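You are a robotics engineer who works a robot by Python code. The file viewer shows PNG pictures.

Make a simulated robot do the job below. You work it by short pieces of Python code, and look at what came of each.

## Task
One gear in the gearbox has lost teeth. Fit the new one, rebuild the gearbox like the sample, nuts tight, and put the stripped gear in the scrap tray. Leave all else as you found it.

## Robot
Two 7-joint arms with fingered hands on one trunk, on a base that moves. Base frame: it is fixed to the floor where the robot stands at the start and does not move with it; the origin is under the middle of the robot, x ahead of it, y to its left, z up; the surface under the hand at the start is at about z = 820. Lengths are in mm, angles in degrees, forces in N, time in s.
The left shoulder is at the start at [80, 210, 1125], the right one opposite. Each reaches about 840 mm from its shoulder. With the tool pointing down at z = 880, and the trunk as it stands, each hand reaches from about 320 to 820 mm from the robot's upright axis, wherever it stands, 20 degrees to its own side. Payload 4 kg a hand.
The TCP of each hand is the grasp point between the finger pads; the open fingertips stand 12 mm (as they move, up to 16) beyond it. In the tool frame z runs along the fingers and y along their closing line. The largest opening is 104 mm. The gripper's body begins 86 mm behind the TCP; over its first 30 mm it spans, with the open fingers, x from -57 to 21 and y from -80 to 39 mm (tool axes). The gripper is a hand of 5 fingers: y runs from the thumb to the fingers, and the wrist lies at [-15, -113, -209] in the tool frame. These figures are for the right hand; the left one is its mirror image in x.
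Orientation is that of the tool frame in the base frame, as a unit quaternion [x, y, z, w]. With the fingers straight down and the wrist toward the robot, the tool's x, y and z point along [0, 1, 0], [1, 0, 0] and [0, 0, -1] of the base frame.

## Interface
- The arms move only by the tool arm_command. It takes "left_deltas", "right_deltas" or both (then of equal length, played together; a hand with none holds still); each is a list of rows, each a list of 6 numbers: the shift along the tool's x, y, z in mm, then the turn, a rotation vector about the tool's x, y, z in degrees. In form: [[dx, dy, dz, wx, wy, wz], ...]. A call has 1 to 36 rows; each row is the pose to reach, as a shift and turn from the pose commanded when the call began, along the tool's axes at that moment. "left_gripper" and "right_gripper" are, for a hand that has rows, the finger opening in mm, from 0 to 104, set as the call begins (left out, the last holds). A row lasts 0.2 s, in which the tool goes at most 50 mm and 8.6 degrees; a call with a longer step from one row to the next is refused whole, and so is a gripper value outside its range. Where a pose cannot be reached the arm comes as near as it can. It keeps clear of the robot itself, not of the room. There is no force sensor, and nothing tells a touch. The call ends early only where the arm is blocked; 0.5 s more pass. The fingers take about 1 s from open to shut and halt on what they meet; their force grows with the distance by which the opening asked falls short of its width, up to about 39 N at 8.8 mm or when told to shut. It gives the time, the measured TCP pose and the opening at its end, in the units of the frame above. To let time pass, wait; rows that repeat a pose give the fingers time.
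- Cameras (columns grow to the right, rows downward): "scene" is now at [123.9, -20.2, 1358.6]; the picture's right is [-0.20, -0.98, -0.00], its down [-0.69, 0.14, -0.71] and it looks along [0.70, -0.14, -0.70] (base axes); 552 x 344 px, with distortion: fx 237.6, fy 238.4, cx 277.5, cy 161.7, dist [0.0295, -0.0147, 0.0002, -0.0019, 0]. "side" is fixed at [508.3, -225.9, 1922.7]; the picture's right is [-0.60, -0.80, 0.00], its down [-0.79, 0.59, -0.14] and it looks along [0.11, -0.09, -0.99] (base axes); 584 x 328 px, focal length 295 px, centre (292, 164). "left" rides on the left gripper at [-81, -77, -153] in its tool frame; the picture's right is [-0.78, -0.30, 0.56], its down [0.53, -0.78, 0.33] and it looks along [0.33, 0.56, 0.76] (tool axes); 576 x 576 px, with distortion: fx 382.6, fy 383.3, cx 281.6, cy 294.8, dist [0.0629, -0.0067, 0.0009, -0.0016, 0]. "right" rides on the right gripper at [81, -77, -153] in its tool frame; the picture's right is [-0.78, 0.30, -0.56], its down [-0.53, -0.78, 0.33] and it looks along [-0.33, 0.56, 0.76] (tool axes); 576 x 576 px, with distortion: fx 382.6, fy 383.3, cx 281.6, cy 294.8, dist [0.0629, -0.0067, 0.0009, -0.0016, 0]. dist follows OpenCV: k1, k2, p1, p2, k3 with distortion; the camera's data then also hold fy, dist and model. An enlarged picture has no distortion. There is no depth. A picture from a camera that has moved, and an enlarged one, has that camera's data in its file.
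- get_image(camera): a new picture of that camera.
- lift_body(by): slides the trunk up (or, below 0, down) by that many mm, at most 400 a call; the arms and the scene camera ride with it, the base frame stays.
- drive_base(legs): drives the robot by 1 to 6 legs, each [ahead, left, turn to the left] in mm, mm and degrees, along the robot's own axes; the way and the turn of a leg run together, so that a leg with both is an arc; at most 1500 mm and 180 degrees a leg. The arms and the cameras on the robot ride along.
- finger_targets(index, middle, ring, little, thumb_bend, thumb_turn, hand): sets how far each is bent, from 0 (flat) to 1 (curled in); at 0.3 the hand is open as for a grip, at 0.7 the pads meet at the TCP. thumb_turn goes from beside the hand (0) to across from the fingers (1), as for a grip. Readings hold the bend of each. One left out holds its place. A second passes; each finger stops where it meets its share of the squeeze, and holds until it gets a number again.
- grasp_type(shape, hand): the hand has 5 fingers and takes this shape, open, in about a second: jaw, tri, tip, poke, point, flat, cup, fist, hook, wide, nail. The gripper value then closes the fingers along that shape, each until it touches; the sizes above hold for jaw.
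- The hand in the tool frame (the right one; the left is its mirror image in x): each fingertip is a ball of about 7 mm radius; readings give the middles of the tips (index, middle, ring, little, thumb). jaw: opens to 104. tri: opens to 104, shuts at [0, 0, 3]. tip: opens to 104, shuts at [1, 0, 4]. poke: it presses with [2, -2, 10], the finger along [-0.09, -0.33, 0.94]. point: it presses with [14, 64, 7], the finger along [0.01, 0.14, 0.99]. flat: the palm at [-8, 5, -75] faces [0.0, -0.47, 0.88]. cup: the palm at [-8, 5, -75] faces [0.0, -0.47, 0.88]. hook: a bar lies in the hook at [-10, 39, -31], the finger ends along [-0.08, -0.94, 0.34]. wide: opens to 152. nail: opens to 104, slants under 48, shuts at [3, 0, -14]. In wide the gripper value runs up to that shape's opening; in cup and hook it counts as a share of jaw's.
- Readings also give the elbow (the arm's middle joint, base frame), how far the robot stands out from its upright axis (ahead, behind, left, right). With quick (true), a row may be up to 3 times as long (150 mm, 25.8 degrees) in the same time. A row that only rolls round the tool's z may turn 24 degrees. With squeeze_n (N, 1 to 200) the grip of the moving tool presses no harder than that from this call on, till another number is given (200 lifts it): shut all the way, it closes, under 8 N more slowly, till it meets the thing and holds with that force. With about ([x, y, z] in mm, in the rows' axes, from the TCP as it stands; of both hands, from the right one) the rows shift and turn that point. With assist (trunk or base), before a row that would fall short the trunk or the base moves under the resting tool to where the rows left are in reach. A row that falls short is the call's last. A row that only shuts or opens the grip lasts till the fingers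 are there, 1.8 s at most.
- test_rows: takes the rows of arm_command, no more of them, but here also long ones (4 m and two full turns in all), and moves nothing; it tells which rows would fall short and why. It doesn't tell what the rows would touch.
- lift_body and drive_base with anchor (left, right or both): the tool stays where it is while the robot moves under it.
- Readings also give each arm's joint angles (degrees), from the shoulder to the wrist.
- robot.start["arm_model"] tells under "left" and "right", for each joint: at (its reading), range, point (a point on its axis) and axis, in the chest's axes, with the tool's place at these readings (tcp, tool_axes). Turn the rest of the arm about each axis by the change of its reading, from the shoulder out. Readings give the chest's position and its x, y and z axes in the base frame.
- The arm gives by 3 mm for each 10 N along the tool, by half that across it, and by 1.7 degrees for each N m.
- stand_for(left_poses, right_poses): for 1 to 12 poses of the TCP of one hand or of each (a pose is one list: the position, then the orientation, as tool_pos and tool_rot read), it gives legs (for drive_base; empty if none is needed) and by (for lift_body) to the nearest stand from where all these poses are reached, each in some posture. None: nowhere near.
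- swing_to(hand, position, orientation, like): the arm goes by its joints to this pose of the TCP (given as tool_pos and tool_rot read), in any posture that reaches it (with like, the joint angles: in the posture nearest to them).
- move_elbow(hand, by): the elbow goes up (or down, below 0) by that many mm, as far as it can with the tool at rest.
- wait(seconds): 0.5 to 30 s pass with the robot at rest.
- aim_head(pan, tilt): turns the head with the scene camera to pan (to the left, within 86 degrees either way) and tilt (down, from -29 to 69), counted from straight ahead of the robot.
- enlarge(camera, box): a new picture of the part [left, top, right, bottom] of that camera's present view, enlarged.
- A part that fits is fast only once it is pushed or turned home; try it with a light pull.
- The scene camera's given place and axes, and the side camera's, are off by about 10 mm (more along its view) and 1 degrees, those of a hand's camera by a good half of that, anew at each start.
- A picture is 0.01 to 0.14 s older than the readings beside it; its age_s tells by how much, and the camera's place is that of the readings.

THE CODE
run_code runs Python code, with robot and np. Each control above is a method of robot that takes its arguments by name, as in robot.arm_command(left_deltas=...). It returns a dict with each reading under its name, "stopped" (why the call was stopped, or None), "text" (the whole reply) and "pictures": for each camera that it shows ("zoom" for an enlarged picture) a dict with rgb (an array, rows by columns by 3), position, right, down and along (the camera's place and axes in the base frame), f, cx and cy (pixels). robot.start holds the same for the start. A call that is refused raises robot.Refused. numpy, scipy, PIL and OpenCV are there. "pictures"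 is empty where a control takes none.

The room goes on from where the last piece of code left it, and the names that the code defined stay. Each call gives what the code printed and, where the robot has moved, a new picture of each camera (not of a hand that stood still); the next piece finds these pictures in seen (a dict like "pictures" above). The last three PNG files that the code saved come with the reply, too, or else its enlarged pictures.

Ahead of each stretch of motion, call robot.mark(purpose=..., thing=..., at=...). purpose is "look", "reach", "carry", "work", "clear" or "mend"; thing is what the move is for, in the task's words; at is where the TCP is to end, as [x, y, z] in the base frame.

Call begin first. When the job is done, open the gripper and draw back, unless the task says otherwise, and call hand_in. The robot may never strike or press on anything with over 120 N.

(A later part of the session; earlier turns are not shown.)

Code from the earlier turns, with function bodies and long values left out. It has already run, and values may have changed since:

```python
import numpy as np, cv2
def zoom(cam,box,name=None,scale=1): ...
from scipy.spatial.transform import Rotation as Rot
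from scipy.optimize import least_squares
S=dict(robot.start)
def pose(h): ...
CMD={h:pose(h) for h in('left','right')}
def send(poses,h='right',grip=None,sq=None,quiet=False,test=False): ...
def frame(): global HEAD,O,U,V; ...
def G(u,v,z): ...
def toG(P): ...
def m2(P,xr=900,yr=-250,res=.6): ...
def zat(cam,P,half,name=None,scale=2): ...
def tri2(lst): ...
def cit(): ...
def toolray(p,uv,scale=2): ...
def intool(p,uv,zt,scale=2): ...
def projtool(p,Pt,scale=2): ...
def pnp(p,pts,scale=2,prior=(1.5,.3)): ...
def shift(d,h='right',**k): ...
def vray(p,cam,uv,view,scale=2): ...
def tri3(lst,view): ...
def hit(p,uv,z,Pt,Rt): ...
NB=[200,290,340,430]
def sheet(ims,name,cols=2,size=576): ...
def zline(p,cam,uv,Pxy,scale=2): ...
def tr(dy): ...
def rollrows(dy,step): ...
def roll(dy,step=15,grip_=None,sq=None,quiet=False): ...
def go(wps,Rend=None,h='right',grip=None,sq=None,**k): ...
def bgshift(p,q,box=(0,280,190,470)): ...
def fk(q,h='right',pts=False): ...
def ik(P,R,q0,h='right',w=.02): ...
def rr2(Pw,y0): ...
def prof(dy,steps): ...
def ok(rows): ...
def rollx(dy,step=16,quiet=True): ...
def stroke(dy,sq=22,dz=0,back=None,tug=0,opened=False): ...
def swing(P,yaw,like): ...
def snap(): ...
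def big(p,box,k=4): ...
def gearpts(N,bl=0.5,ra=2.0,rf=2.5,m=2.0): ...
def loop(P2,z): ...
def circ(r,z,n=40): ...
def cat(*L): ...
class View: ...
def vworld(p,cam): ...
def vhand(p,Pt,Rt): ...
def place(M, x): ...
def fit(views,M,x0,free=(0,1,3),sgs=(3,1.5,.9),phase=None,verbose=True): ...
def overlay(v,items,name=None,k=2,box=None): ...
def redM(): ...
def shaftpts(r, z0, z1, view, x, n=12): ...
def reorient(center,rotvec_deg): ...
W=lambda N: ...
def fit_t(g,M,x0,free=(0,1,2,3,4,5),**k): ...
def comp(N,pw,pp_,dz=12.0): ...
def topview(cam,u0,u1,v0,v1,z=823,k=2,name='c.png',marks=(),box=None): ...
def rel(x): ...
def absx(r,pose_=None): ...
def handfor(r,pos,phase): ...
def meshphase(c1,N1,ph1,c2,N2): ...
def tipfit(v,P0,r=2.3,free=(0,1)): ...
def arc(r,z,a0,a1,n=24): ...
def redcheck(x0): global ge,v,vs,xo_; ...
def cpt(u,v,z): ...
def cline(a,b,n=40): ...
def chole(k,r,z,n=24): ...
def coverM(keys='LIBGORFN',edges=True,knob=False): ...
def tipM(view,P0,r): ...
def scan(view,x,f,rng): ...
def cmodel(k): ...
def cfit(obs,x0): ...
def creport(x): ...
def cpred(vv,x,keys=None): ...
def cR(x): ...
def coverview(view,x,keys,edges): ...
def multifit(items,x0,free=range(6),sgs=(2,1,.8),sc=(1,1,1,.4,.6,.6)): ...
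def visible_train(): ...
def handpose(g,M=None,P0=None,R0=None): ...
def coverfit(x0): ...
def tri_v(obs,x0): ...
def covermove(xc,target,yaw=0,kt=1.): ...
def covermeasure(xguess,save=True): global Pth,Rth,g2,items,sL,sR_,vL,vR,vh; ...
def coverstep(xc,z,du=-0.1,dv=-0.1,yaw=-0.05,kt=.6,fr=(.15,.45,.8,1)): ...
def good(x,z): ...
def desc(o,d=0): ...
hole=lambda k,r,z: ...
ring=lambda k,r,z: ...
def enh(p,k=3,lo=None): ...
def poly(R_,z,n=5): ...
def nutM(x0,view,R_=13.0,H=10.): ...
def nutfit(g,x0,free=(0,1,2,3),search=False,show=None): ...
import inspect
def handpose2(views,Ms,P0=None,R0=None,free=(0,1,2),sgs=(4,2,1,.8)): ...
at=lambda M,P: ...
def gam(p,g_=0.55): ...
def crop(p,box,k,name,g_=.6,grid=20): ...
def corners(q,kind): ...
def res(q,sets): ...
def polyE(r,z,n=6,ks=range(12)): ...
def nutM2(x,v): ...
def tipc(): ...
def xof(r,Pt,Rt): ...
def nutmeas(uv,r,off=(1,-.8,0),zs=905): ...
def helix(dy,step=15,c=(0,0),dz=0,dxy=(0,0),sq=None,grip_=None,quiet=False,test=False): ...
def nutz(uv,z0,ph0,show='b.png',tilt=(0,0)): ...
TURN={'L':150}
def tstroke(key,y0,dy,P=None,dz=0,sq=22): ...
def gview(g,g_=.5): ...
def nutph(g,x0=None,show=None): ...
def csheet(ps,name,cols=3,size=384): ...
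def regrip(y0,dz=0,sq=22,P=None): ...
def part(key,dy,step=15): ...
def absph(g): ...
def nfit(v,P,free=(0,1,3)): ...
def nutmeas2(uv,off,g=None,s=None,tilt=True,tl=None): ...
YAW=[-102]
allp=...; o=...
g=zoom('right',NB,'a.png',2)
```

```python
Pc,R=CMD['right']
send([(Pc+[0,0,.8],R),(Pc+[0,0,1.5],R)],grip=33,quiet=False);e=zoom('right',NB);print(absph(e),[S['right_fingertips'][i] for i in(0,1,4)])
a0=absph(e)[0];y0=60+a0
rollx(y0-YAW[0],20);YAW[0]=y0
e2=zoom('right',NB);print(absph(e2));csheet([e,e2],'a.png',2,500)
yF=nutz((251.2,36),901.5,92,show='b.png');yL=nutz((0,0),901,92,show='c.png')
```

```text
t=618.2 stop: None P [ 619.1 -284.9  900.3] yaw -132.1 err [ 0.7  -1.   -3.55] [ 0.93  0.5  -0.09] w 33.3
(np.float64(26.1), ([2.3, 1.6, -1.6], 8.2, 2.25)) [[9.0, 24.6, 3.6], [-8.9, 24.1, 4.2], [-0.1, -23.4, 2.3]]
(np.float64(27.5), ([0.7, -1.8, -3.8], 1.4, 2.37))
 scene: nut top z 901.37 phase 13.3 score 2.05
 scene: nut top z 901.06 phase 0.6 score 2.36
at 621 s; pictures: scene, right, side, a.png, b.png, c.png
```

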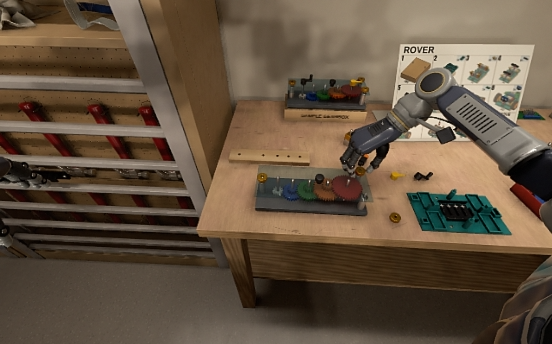

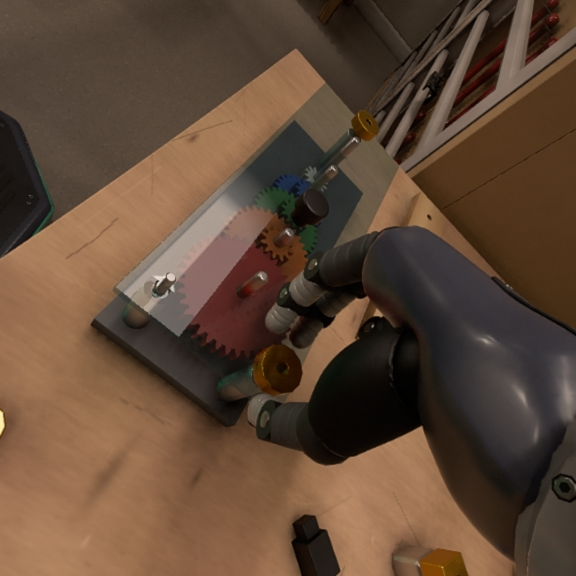

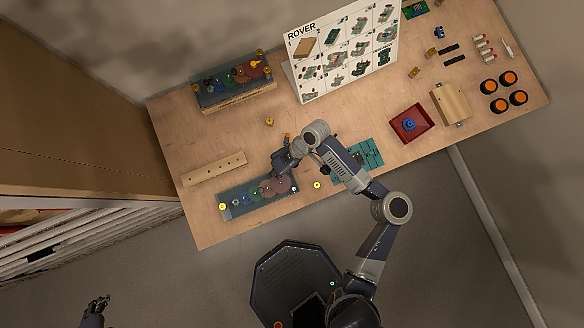

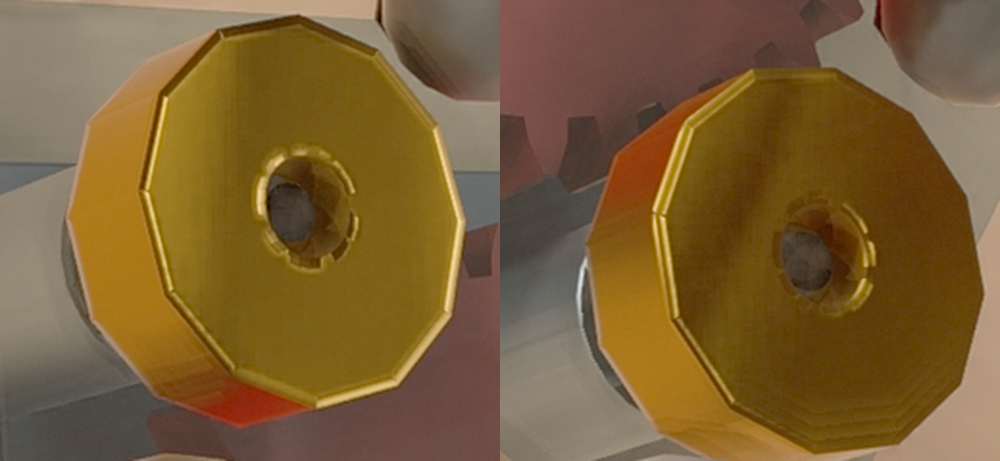

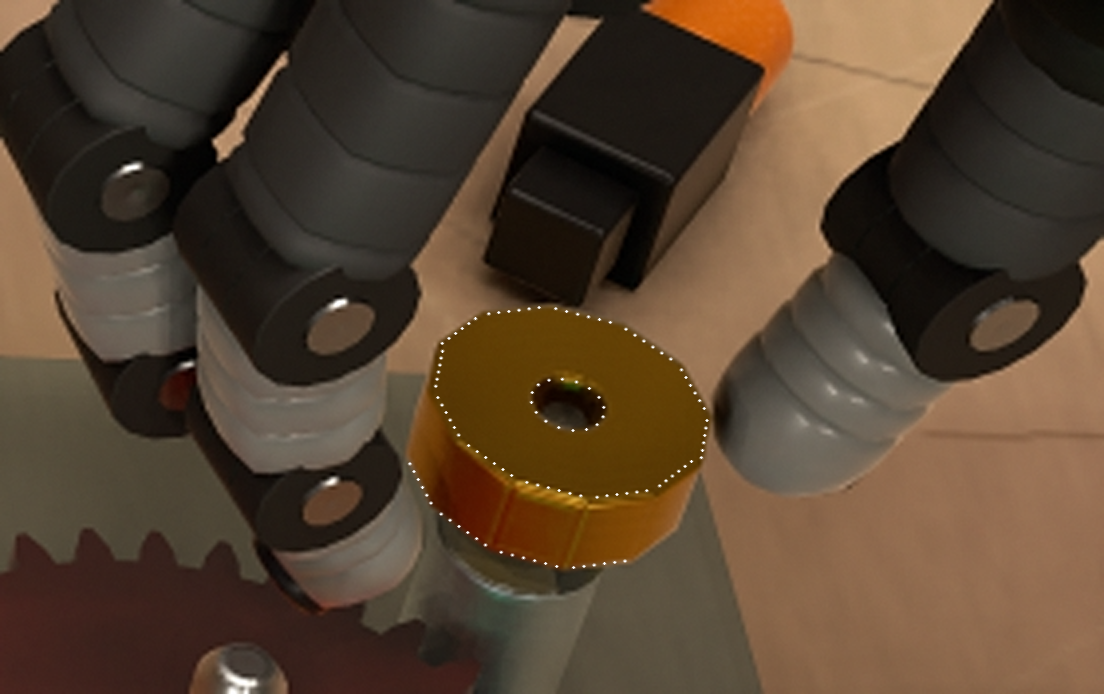

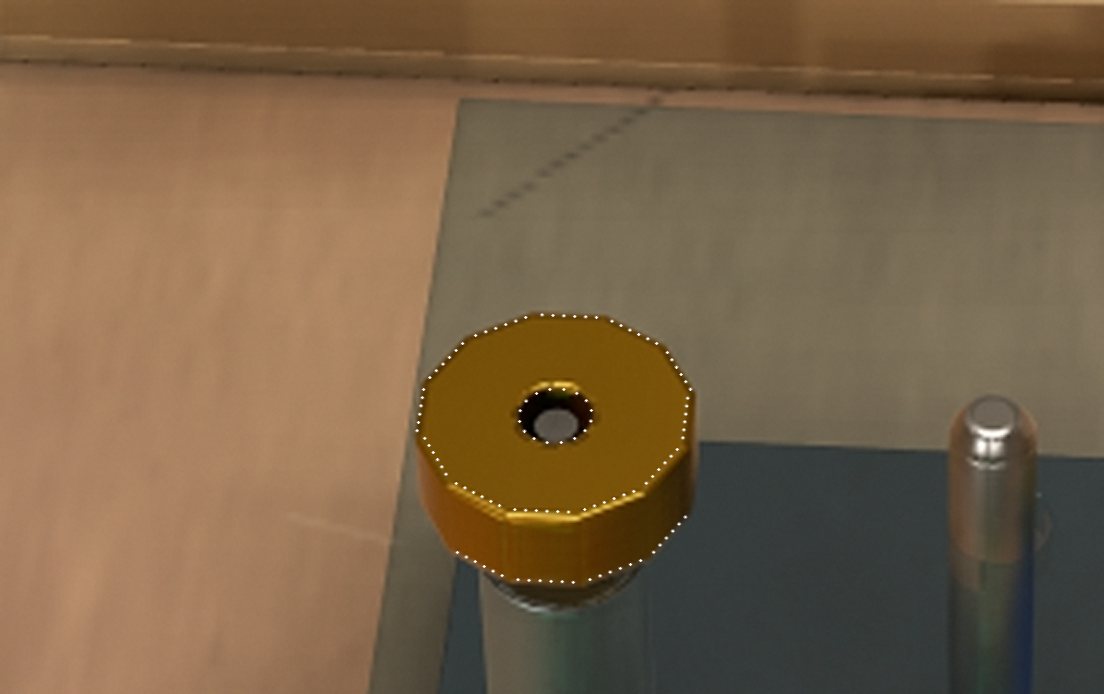

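```python
Pc,R=CMD['right'];print(pose('right')[0]-Pc)
send([(Pc+[-.1,-1.0,1.0],R)],grip=0,sq=20);f=zoom('right',NB);print('grip',absph(f),tipc());o=[f];ph0=nutph(f)[1]
for dy in(-105,-105):
    g,r=part('F',dy);o.append(g)
    if abs((r[1]-ph0+15)%30-15)>7 or S['right_fingertips'][4][0]<-3: break
csheet(o,'b.png',3,384)
```

```text
[ 1.   -1.5  -2.75]
t=621.8 stop: None P [ 619.7 -286.2  900.8] yaw 86.1 err [ 1.4  -1.3  -4.05] [0.82 0.55 0.  ] w 18.1
grip (np.float64(27.0), ([0.8, 0.5, -1.6], 0.9, 2.21)) (array([ 0.96, -0.04]), np.float64(18.849290631230414))
t=623.9 stop: None P [ 619.2 -285.8  900.5] yaw -19.0 err [ 0.9  -0.9  -4.35] [ 0.83  0.03 -0.06] w 15.7
  total 1365 ([1.3, 0.6, -2.2], -1.4, 1.89) [[8.3, 15.0, 4.4], [-8.5, 15.0, 4.6], [-0.1, -16.0, 2.6]]
t=625.8 stop: None P [ 620.2 -285.7  900. ] yaw -124.0 err [ 1.9  -0.8  -4.85] [ 0.5   0.45 -0.07] w 15.7
  total 1470 ([2.2, 1.1, -1.5], 10.7, 1.7) [[10.2, 15.5, 2.9], [-8.5, 15.0, 4.6], [-2.2, -15.8, 3.1]]
at 626 s; pictures: scene, right, side, b.png
```

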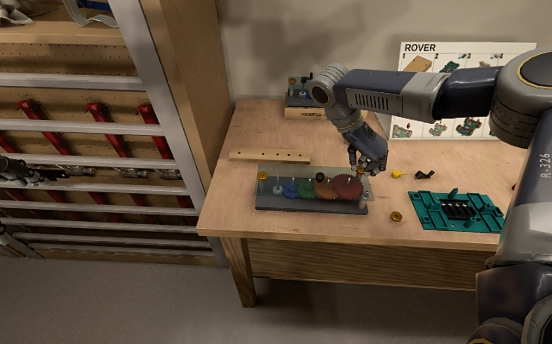

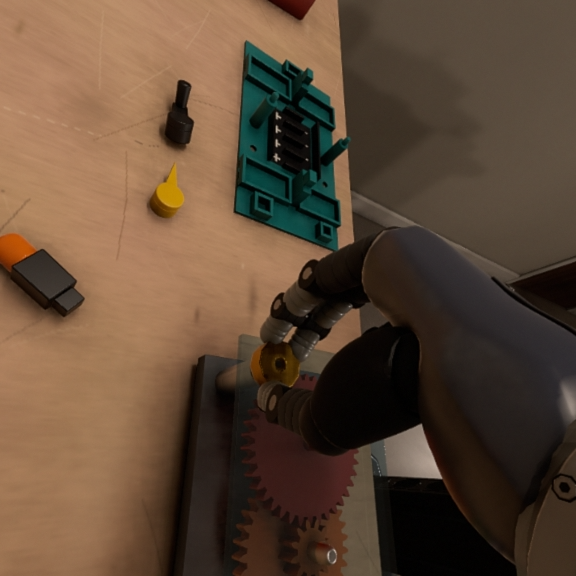

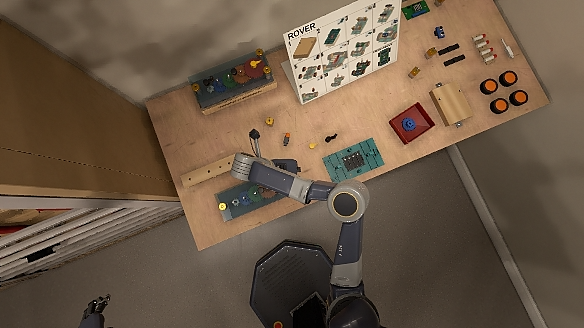

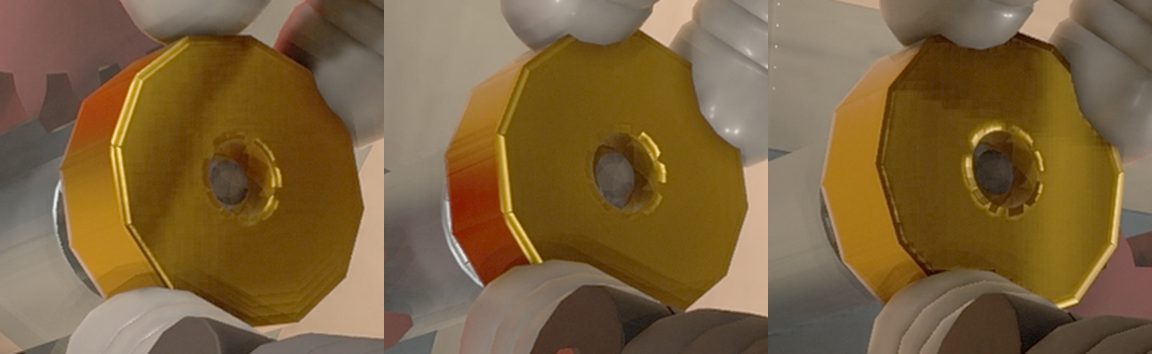

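```python
def finish(key,base=0,dxyz=(0,0,0),maxn=3):
    Pc,R=CMD['right']
    send([(Pc+dxyz,R)],grip=33,quiet=True);e=zoom('right',NB);a0,r0_=absph(e);print('open',a0,r0_)
    y0=base+(a0-30 if a0>15 else a0)
    rollx(y0-YAW[0],20);YAW[0]=y0
    e=zoom('right',NB);print('open',absph(e))
    send([CMD['right']],grip=0,sq=30,quiet=True);f=zoom('right',NB);a=absph(f)[0];print('grip',absph(f),[S['right_fingertips'][i] for i in(0,1,4)]);o=[e,f]
    for k in range(maxn):
        g,r=part(key,-45,10);b=absph(g)[0];print('end abs',b);o.append(g)
        if S['right_fingertips'][4][0]<-4 or abs((b-a+15)%30-15)<4: break
        a=b
    csheet(o,'b.png',3,384)
finish('F',base=15)
```

```text
open 8.6 ([3.9, -0.6, -2.4], 12.2, 2.15)
open (np.float64(8.3), ([1.4, -0.0, -2.5], 14.6, 2.44))
grip (np.float64(8.3), ([0.5, 0.3, -1.8], 14.7, 2.1)) [[8.8, 15.3, 4.1], [-8.6, 14.4, 3.9], [-1.2, -17.1, 2.5]]
t=632.4 stop: None P [ 620.6 -285.6  901.2] yaw -21.2 err [ 2.3  -0.7  -3.65] [0.44 0.16 0.21] w 14.4
  total 1515 ([0.8, 0.7, -1.7], 1.5, 1.93) [[9.6, 14.4, 3.1], [-8.6, 14.4, 3.9], [-3.6, -16.5, 2.4]]
end abs 10.3
at 632 s; pictures: scene, right, side, b.png
```

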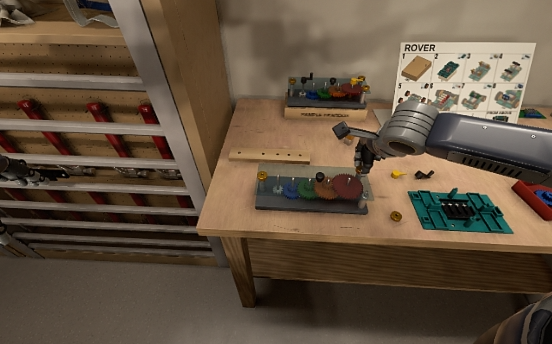

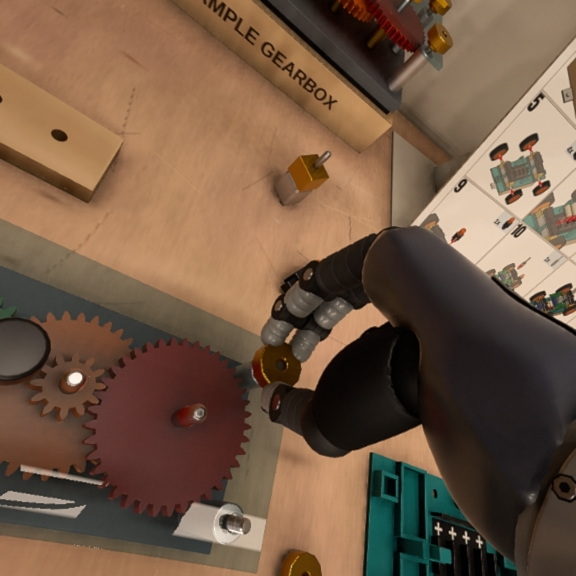

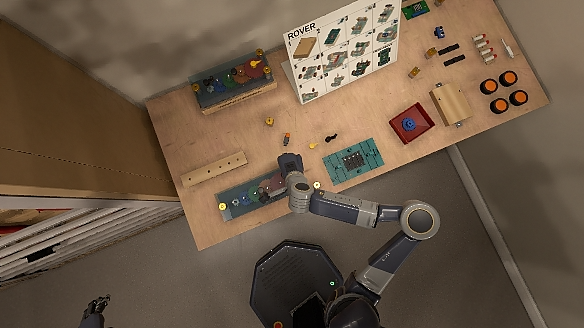

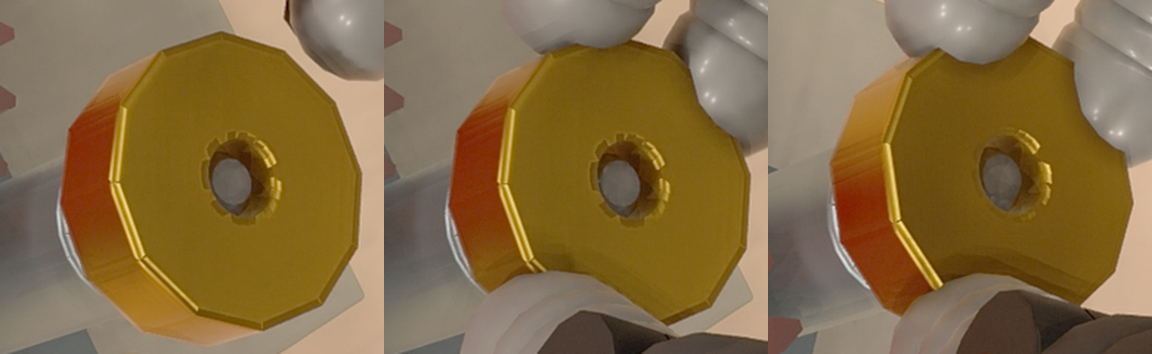

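```python
g0=zoom('right',NB);g,r=part('F',-25,10);print('end abs',absph(g));csheet([g0,g],'b.png',2,500)
```

```text
t=633.6 stop: None P [ 619.8 -285.7  902. ] yaw -46.1 err [ 1.5  -0.8  -2.85] [0.79 0.19 0.34] w 14.4
  total 1540 ([2.2, 0.3, -1.9], 4.7, 1.89) [[9.6, 14.4, 3.1], [-7.7, 14.8, 3.3], [-3.2, -16.0, 2.1]]
end abs (np.float64(18.6), ([2.2, 0.3, -1.9], 4.7, 1.89))
at 634 s; pictures: scene, right, side, b.png
```

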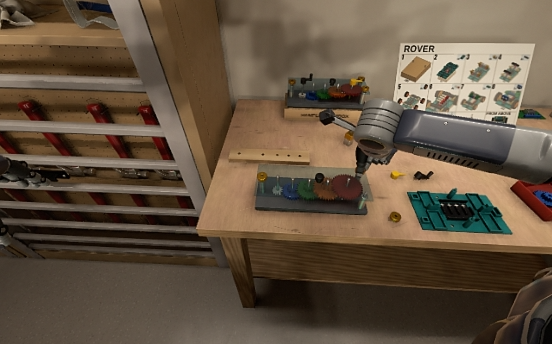

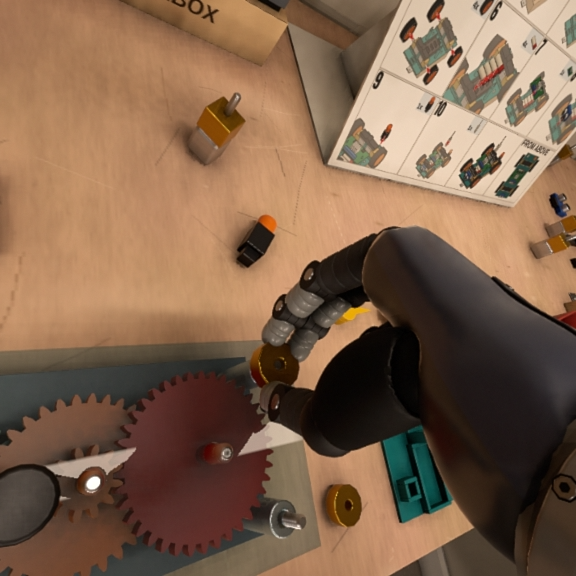

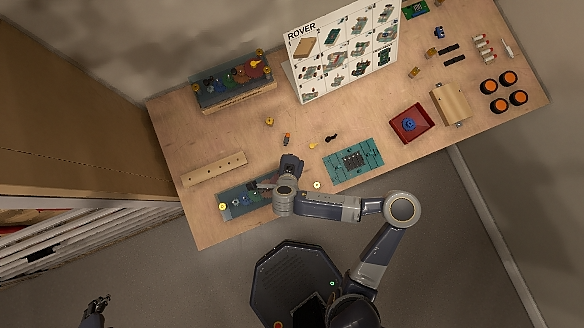

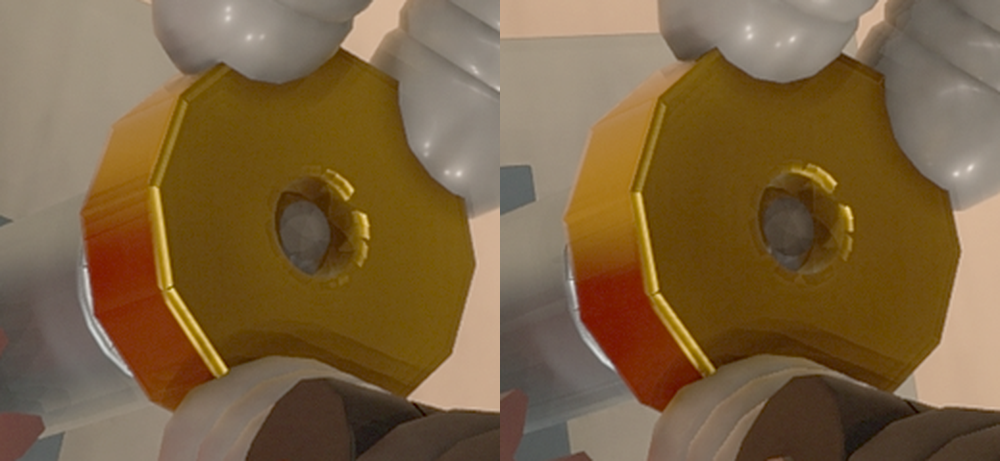

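```python
o=[g];a=absph(g)[0]
for k in range(3):
    g,r=part('F',-20,10);b=absph(g)[0];print('abs',b);o.append(g)
    if abs((b-a+15)%30-15)<4: break
    a=b
csheet(o,'b.png',4,300)
```

```text
t=634.6 stop: None P [ 618.1 -287.1  900.8] yaw -66.0 err [-0.2  -2.2  -4.05] [0.8  0.64 0.41] w 14.1
  total 1560 ([3.1, 0.6, -1.7], 6.5, 1.99) [[10.9, 14.3, 2.8], [-7.7, 14.8, 3.3], [-2.1, -16.3, 1.7]]
abs 0.5
t=635.6 stop: None P [ 614.1 -285.5  901.2] yaw -86.2 err [-4.2  -0.6  -3.65] [0.77 1.17 0.18] w 12.8
  total 1580 ([7.1, 2.4, -1.7], 11.5, 1.9) [[11.4, 16.9, 4.3], [-8.7, 10.2, 3.4], [-0.4, -14.0, 1.2]]
abs 15.3
t=636.7 stop: None P [ 614.8 -282.5  900.1] yaw -106.1 err [-3.5   2.4  -4.75] [0.73 1.05 0.3 ] w 11.5
  total 1600 ([-0.7, 3.0, 1.4], 14.9, 0.82) [[4.6, 9.7, 2.4], [-8.7, -0.7, -3.7], [3.0, -4.2, -0.4]]
abs 28.8
at 637 s; pictures: scene, right, side, b.png
```

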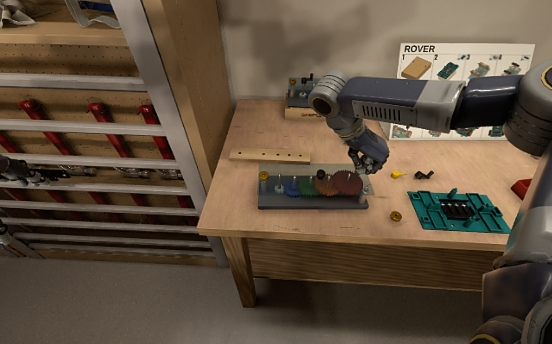

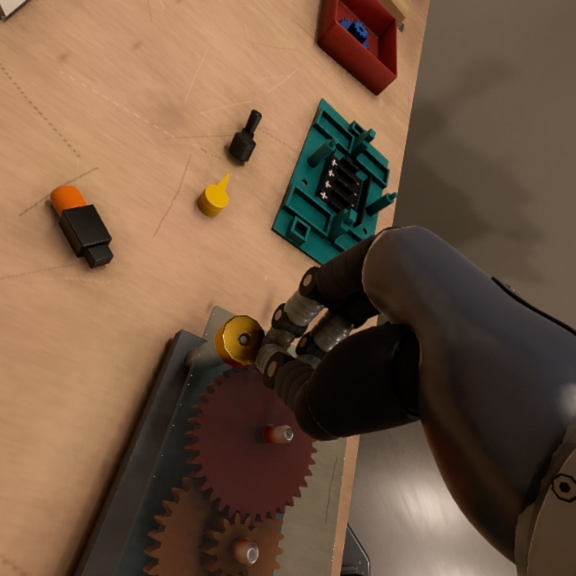

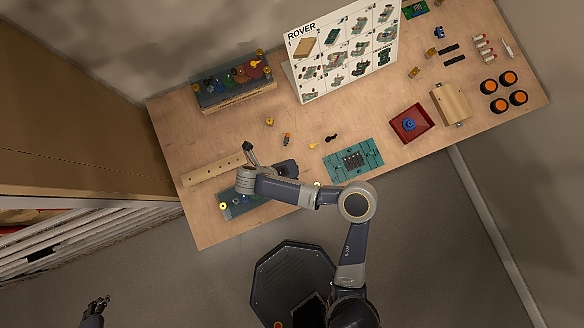

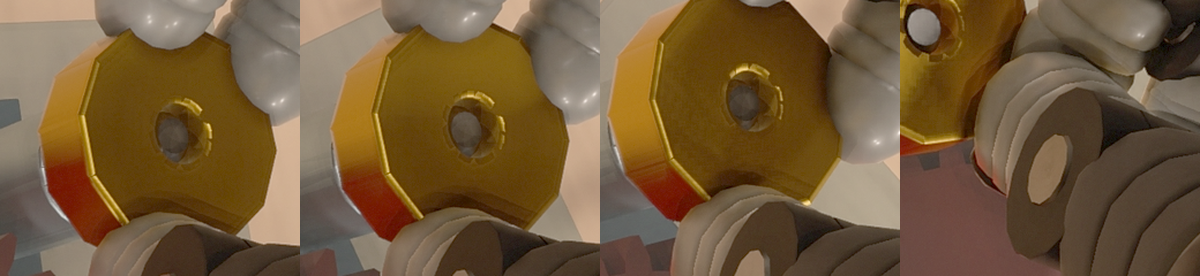

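```python
g=zoom('right',[130,230,410,510],'a.png',2);s=zat('scene',G(130,0,870),85,'b.png',2);d=zat('side',G(130,0,870),60,'c.png',2)
print(S['right_fingertips'],S['robot x, y, heading'])
```

```text
[[4.6, 9.7, 2.4], [-8.7, -0.7, -3.7], [-24.8, -4.2, -66.0], [-37.4, -6.1, -70.4], [3.0, -4.2, -0.4]] [119.5, 29.8, 0.0]
at 637 s; pictures: a.png, b.png, c.png
```

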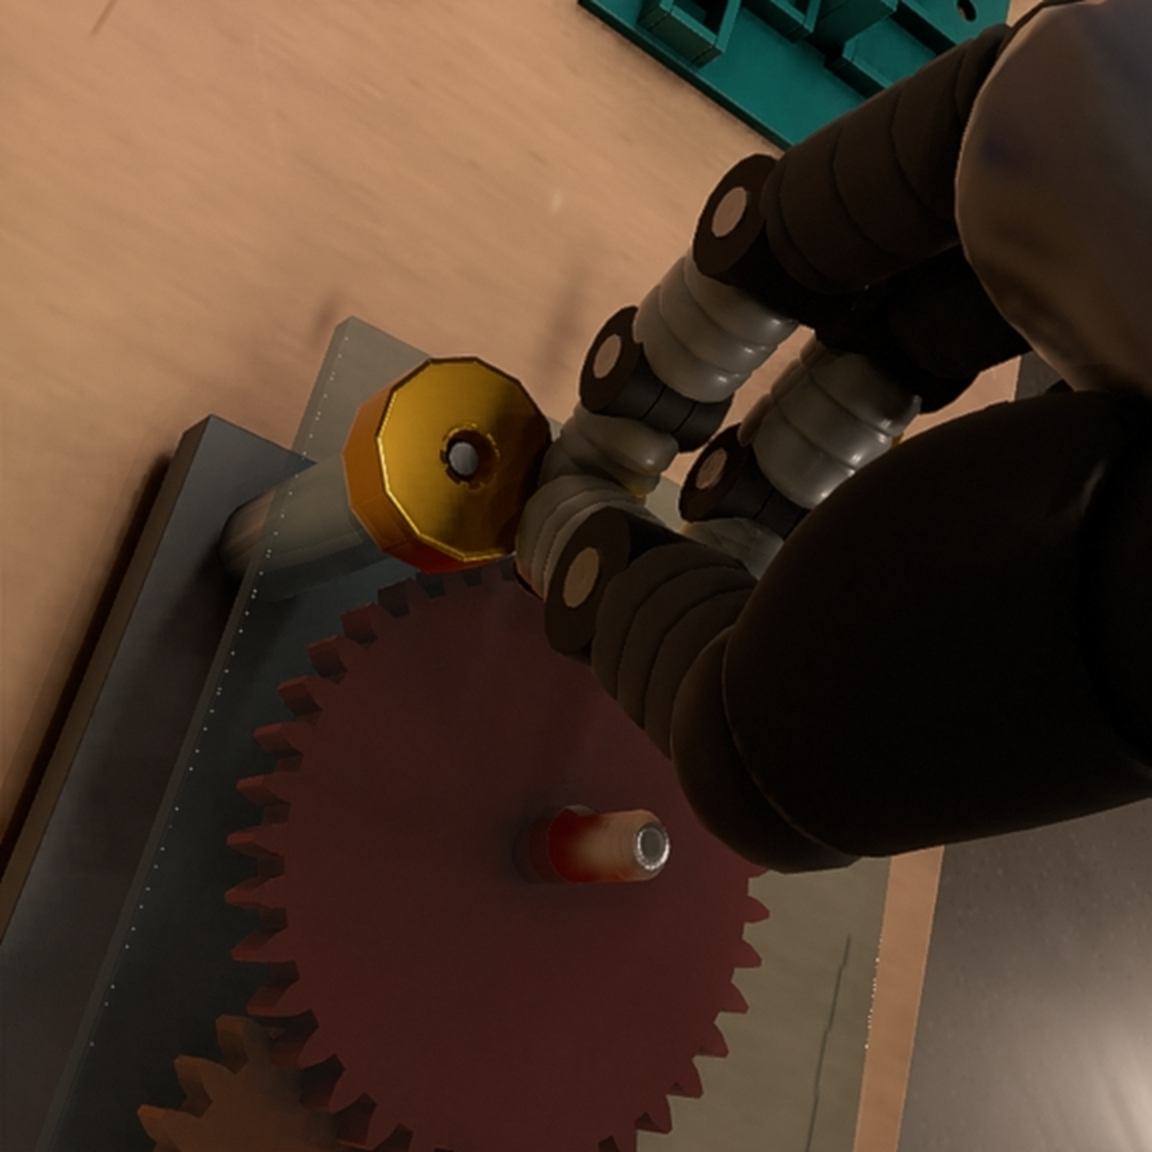

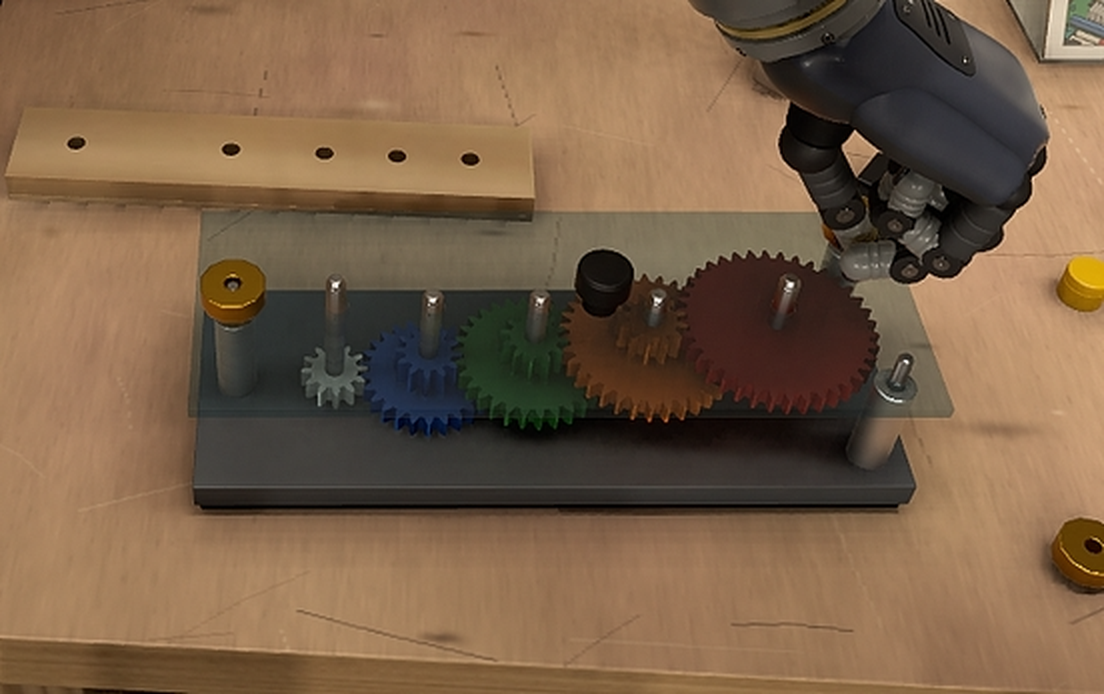

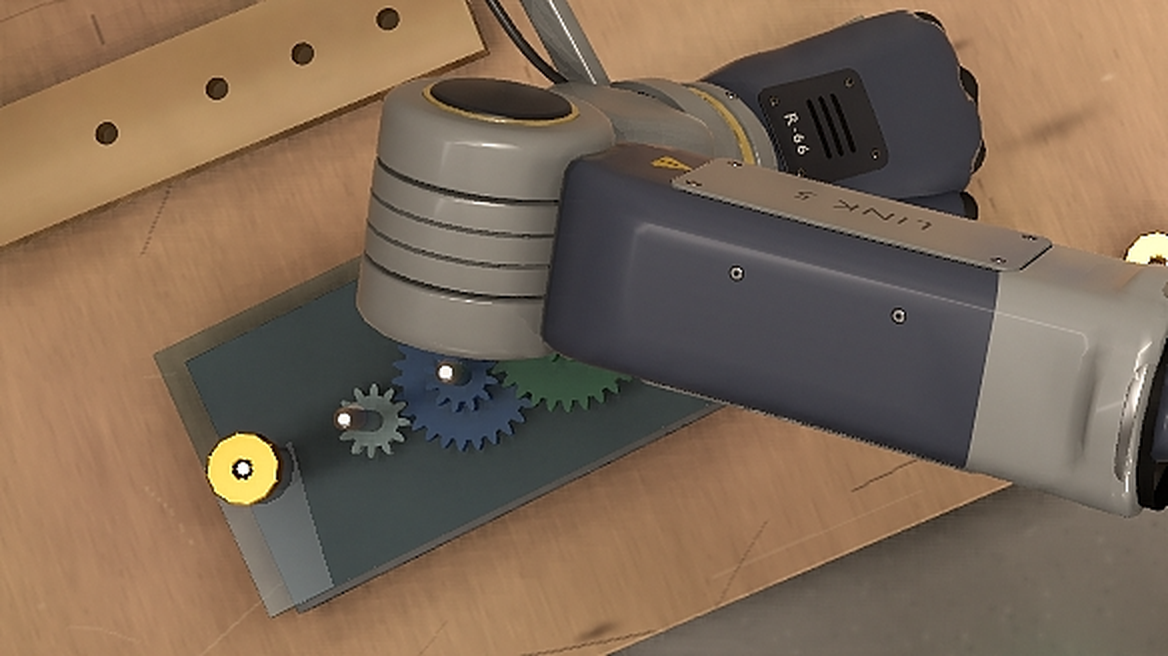

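```python
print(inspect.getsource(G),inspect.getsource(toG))
vs=vworld(s,'scene');vd=vworld(d,'side');vh=vhand(g,*pose('right'))
obs=[(vs,(0,0,900.6),(232.5,283)),(vs,(39.8,0,903),(335,278)),(vs,(215.8,0,902.5),(790.5,278)),(vs,(251.2,-36,899.5),(904,357)),(vs,(251.2,-36,882.7),(895.5,385)),(vs,(142.8,0,909),(604.5,269)),(vs,(77.8,0,894.5),(432,294)),(vs,(119.8,0,894.5),(540.5,294)),(vs,(165.8,0,894.5),(658.5,294)),
(vd,(0,0,899.5),(243.5,468.5)),(vd,(39.8,0,903),(343.5,419)),(vd,(77.8,0,894.5),(445,372)),(vh,(251.2,36,899.5),(463,459)),(vh,(215.8,0,902.5),(651,846))]
C0=G(125,0,821)
def mv(q,P): return C0+q[:3]+(P-C0)@Rot.from_rotvec(np.radians(q[3:])).as_matrix().T
f=lambda q:np.concatenate([((v.proj(mv(q,G(*p))[None])[0]+.5)*2-.5-np.array(uv))*(.3 if v is vh else 1) for v,p,uv in obs])
r=least_squares(f,np.zeros(6));print(r.x,np.round(r.fun,1))
r=least_squares(lambda q:f(np.r_[q[:2],0,0,0,q[2]]),np.zeros(3));print(r.x,np.round(r.fun,1))
q=np.r_[r.x[:2],0,0,0,r.x[2]];print('L',mv(q,G(0,0,900)),'F',mv(q,G(251.2,36,900)),'N',mv(q,G(251.2,-36,900)))
```

```text
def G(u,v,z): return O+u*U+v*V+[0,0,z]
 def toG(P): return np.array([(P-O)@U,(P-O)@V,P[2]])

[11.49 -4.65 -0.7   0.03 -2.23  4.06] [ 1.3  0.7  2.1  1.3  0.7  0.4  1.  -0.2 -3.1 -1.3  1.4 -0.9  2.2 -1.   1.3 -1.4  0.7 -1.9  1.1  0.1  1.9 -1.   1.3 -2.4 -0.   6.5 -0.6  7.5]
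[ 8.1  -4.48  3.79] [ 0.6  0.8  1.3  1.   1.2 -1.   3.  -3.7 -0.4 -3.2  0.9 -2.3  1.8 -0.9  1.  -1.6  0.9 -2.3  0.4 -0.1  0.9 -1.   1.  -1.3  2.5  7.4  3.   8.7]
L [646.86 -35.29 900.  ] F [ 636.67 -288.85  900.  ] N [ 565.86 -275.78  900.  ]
at 637 s; pictures: none, as the robot has not moved
```

```python
Pc,R=CMD['right']
robot.mark(purpose='mend',thing='far right nut',at=[635.2,-287.9,904.8])
send([(Pc+[-1.5,.4,0],R),(Pc+[-1.5,.4,0],R)],grip=38,sq=22)
print(S['right_fingertips'])
g=zoom('right',[130,230,410,510],'a.png',2);s=zat('scene',G(130,0,870),85,'b.png',2);d=zat('side',G(130,0,870),60)
```

```text
t=637.8 stop: None P [ 618.5 -284.1  901.9] yaw -106.4 err [ 1.7   0.4  -2.95] [ 0.86  0.34 -0.04] w 39.3
[[8.8, 28.6, 4.3], [-9.5, 26.2, 3.9], [-24.7, -6.6, -57.1], [-35.9, -8.4, -62.3], [-0.3, -27.2, 3.0]]
at 638 s; pictures: scene, right, side, a.png, b.png
```

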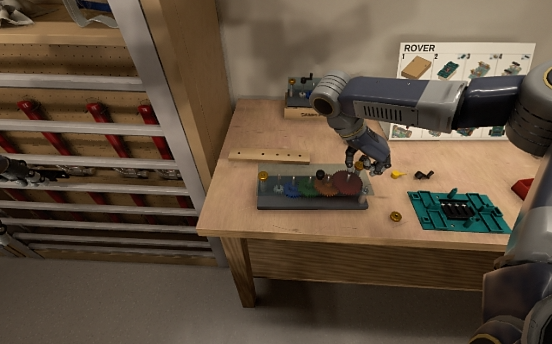

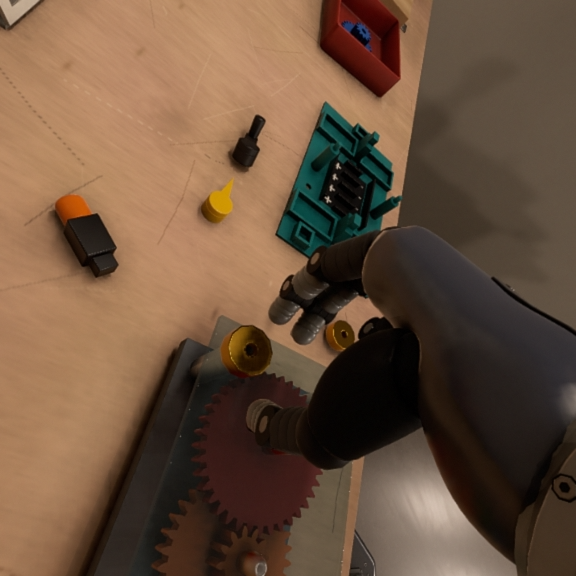

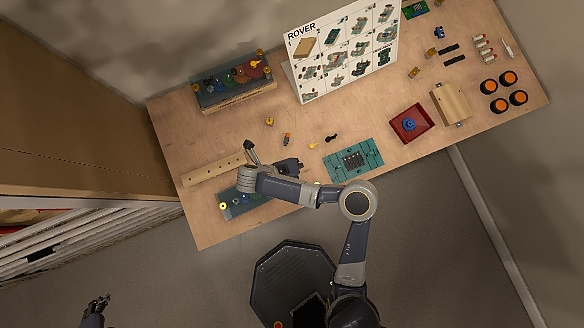

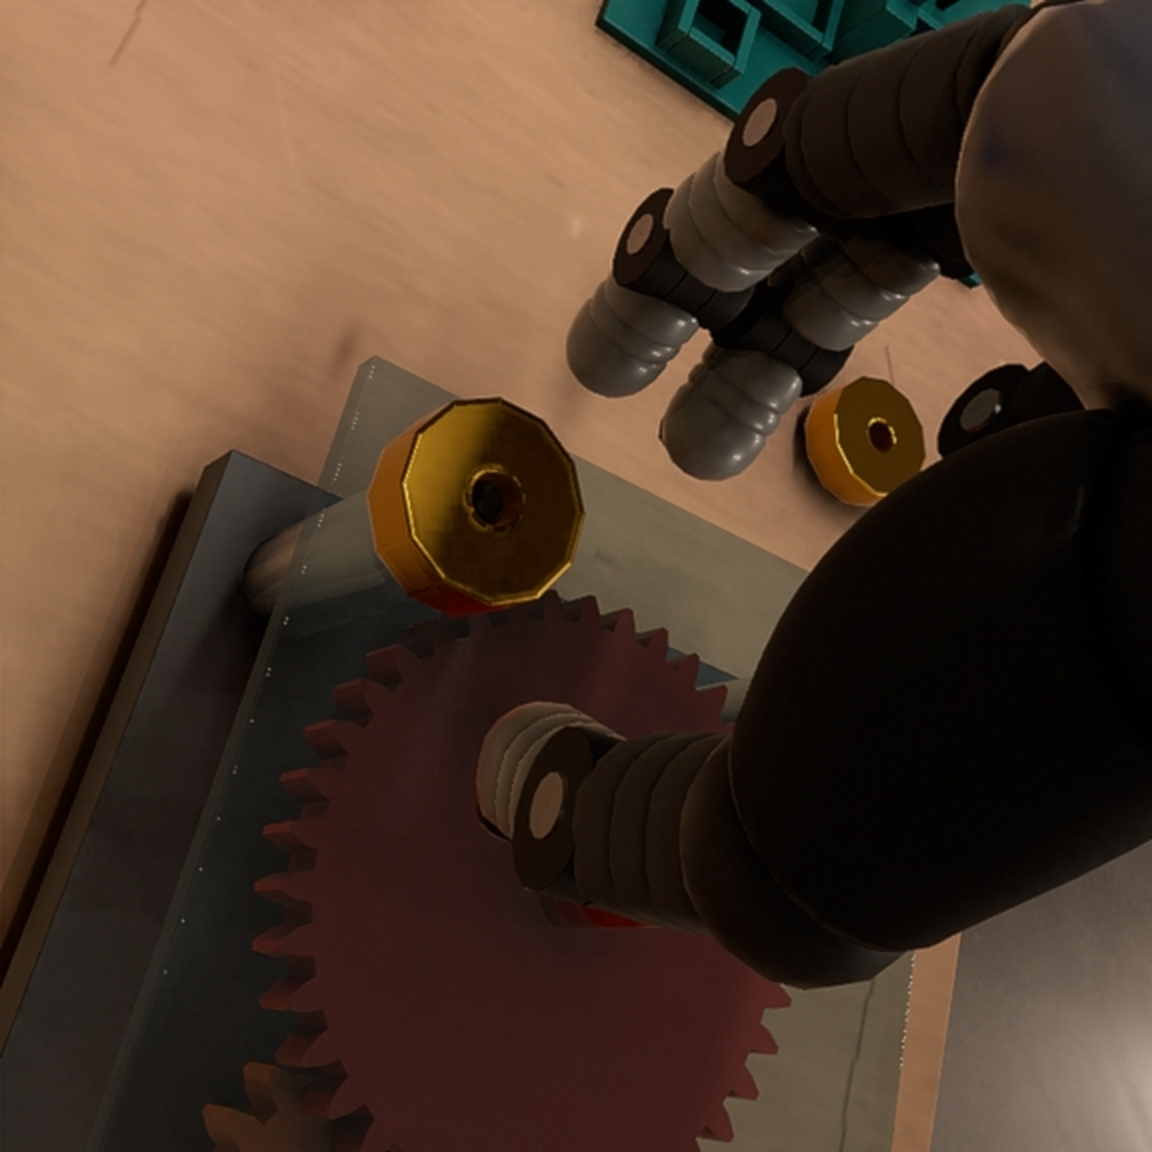

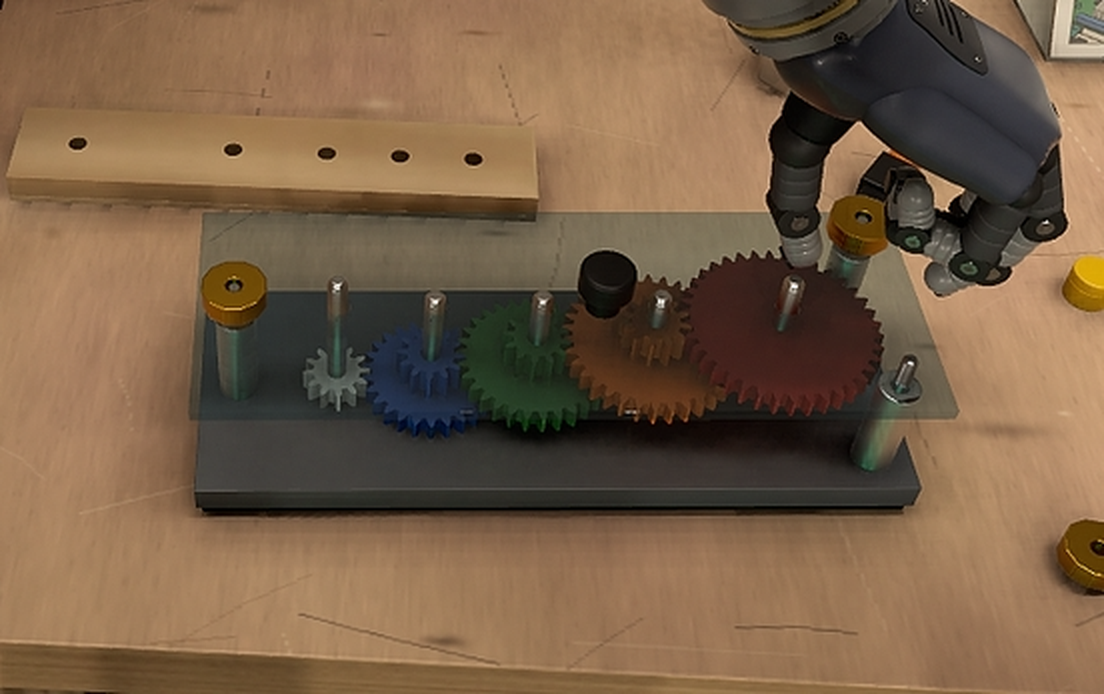

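```python
O_old,U_old,V_old,HEAD_old=O.copy(),U.copy(),V.copy(),HEAD
def G0(u,v,z): return O_old+u*U_old+v*V_old+[0,0,z]
def meas_box(est):
    out={}
    for k,(p,kind) in est.items():
        s=zat('scene',p,20);v=vworld(gview(s,.7),'scene')
        if kind=='nut':
            y,M=nfit(v,p);out[k]=y[:3]
        else:
            y=fit([v],circ(kind,0,40),np.r_[p,0,0,0],free=(0,1),sgs=(5,2.5,1.2),verbose=False);M=circ(kind,0,40);out[k]=y[:3];print(k,y[:3],'%.2f'%v.score(*place(M,y),1.2))
        IM.append(overlay(v,[place(M,y)[0]],box=(350,150,750,550)))
    return out
IM=[]
est={'L':(mv(q,G(0,0,901)),'nut'),'F':(mv(q,G(251.2,36,901)),'nut'),'N':(mv(q,G(251.2,-36,882.7)),8),'I':(mv(q,G(39.8,0,903)),2.4),'O':(mv(q,G(215.8,0,902.5)),2.4)}
mb=meas_box(est);sheet(IM,'a.png',3,400)
ref={'L':(0,0),'F':(251.2,36),'N':(251.2,-36),'I':(39.8,0),'O':(215.8,0)}
def fr(p): h=np.radians(p[2]);V_=np.array([np.cos(h),np.sin(h)]);U_=np.array([np.sin(h),-np.cos(h)]);return U_,V_
f=lambda p:np.concatenate([p[:2]+ref[k][0]*fr(p)[0]+ref[k][1]*fr(p)[1]-mb[k][:2] for k in ref])
r=least_squares(f,[647,-35,-10.5]);print(r.x,np.round(r.fun,2),U_old,HEAD_old)
```

```text
nut [647.3 -35.2 901. ] G [  2.4   1.1 901. ] flats at yaw 19.4 score 2.27
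  nut [ 634.8 -288.3  901. ] G [250.8  51.3 901. ] flats at yaw 17.6 score 1.89
N [ 564.61 -275.32  882.7 ] 1.82
I [637.02 -72.31 903.  ] 1.52
O [ 607.12 -247.23  902.5 ] 1.90
[645.92 -34.64 -10.55] [-1.39  0.56  0.51  0.13 -0.05  0.32  1.62 -1.46 -0.69  0.44] [-0.25 -0.97  0.  ] -14.251857465164518
at 638 s; pictures: a.png
```

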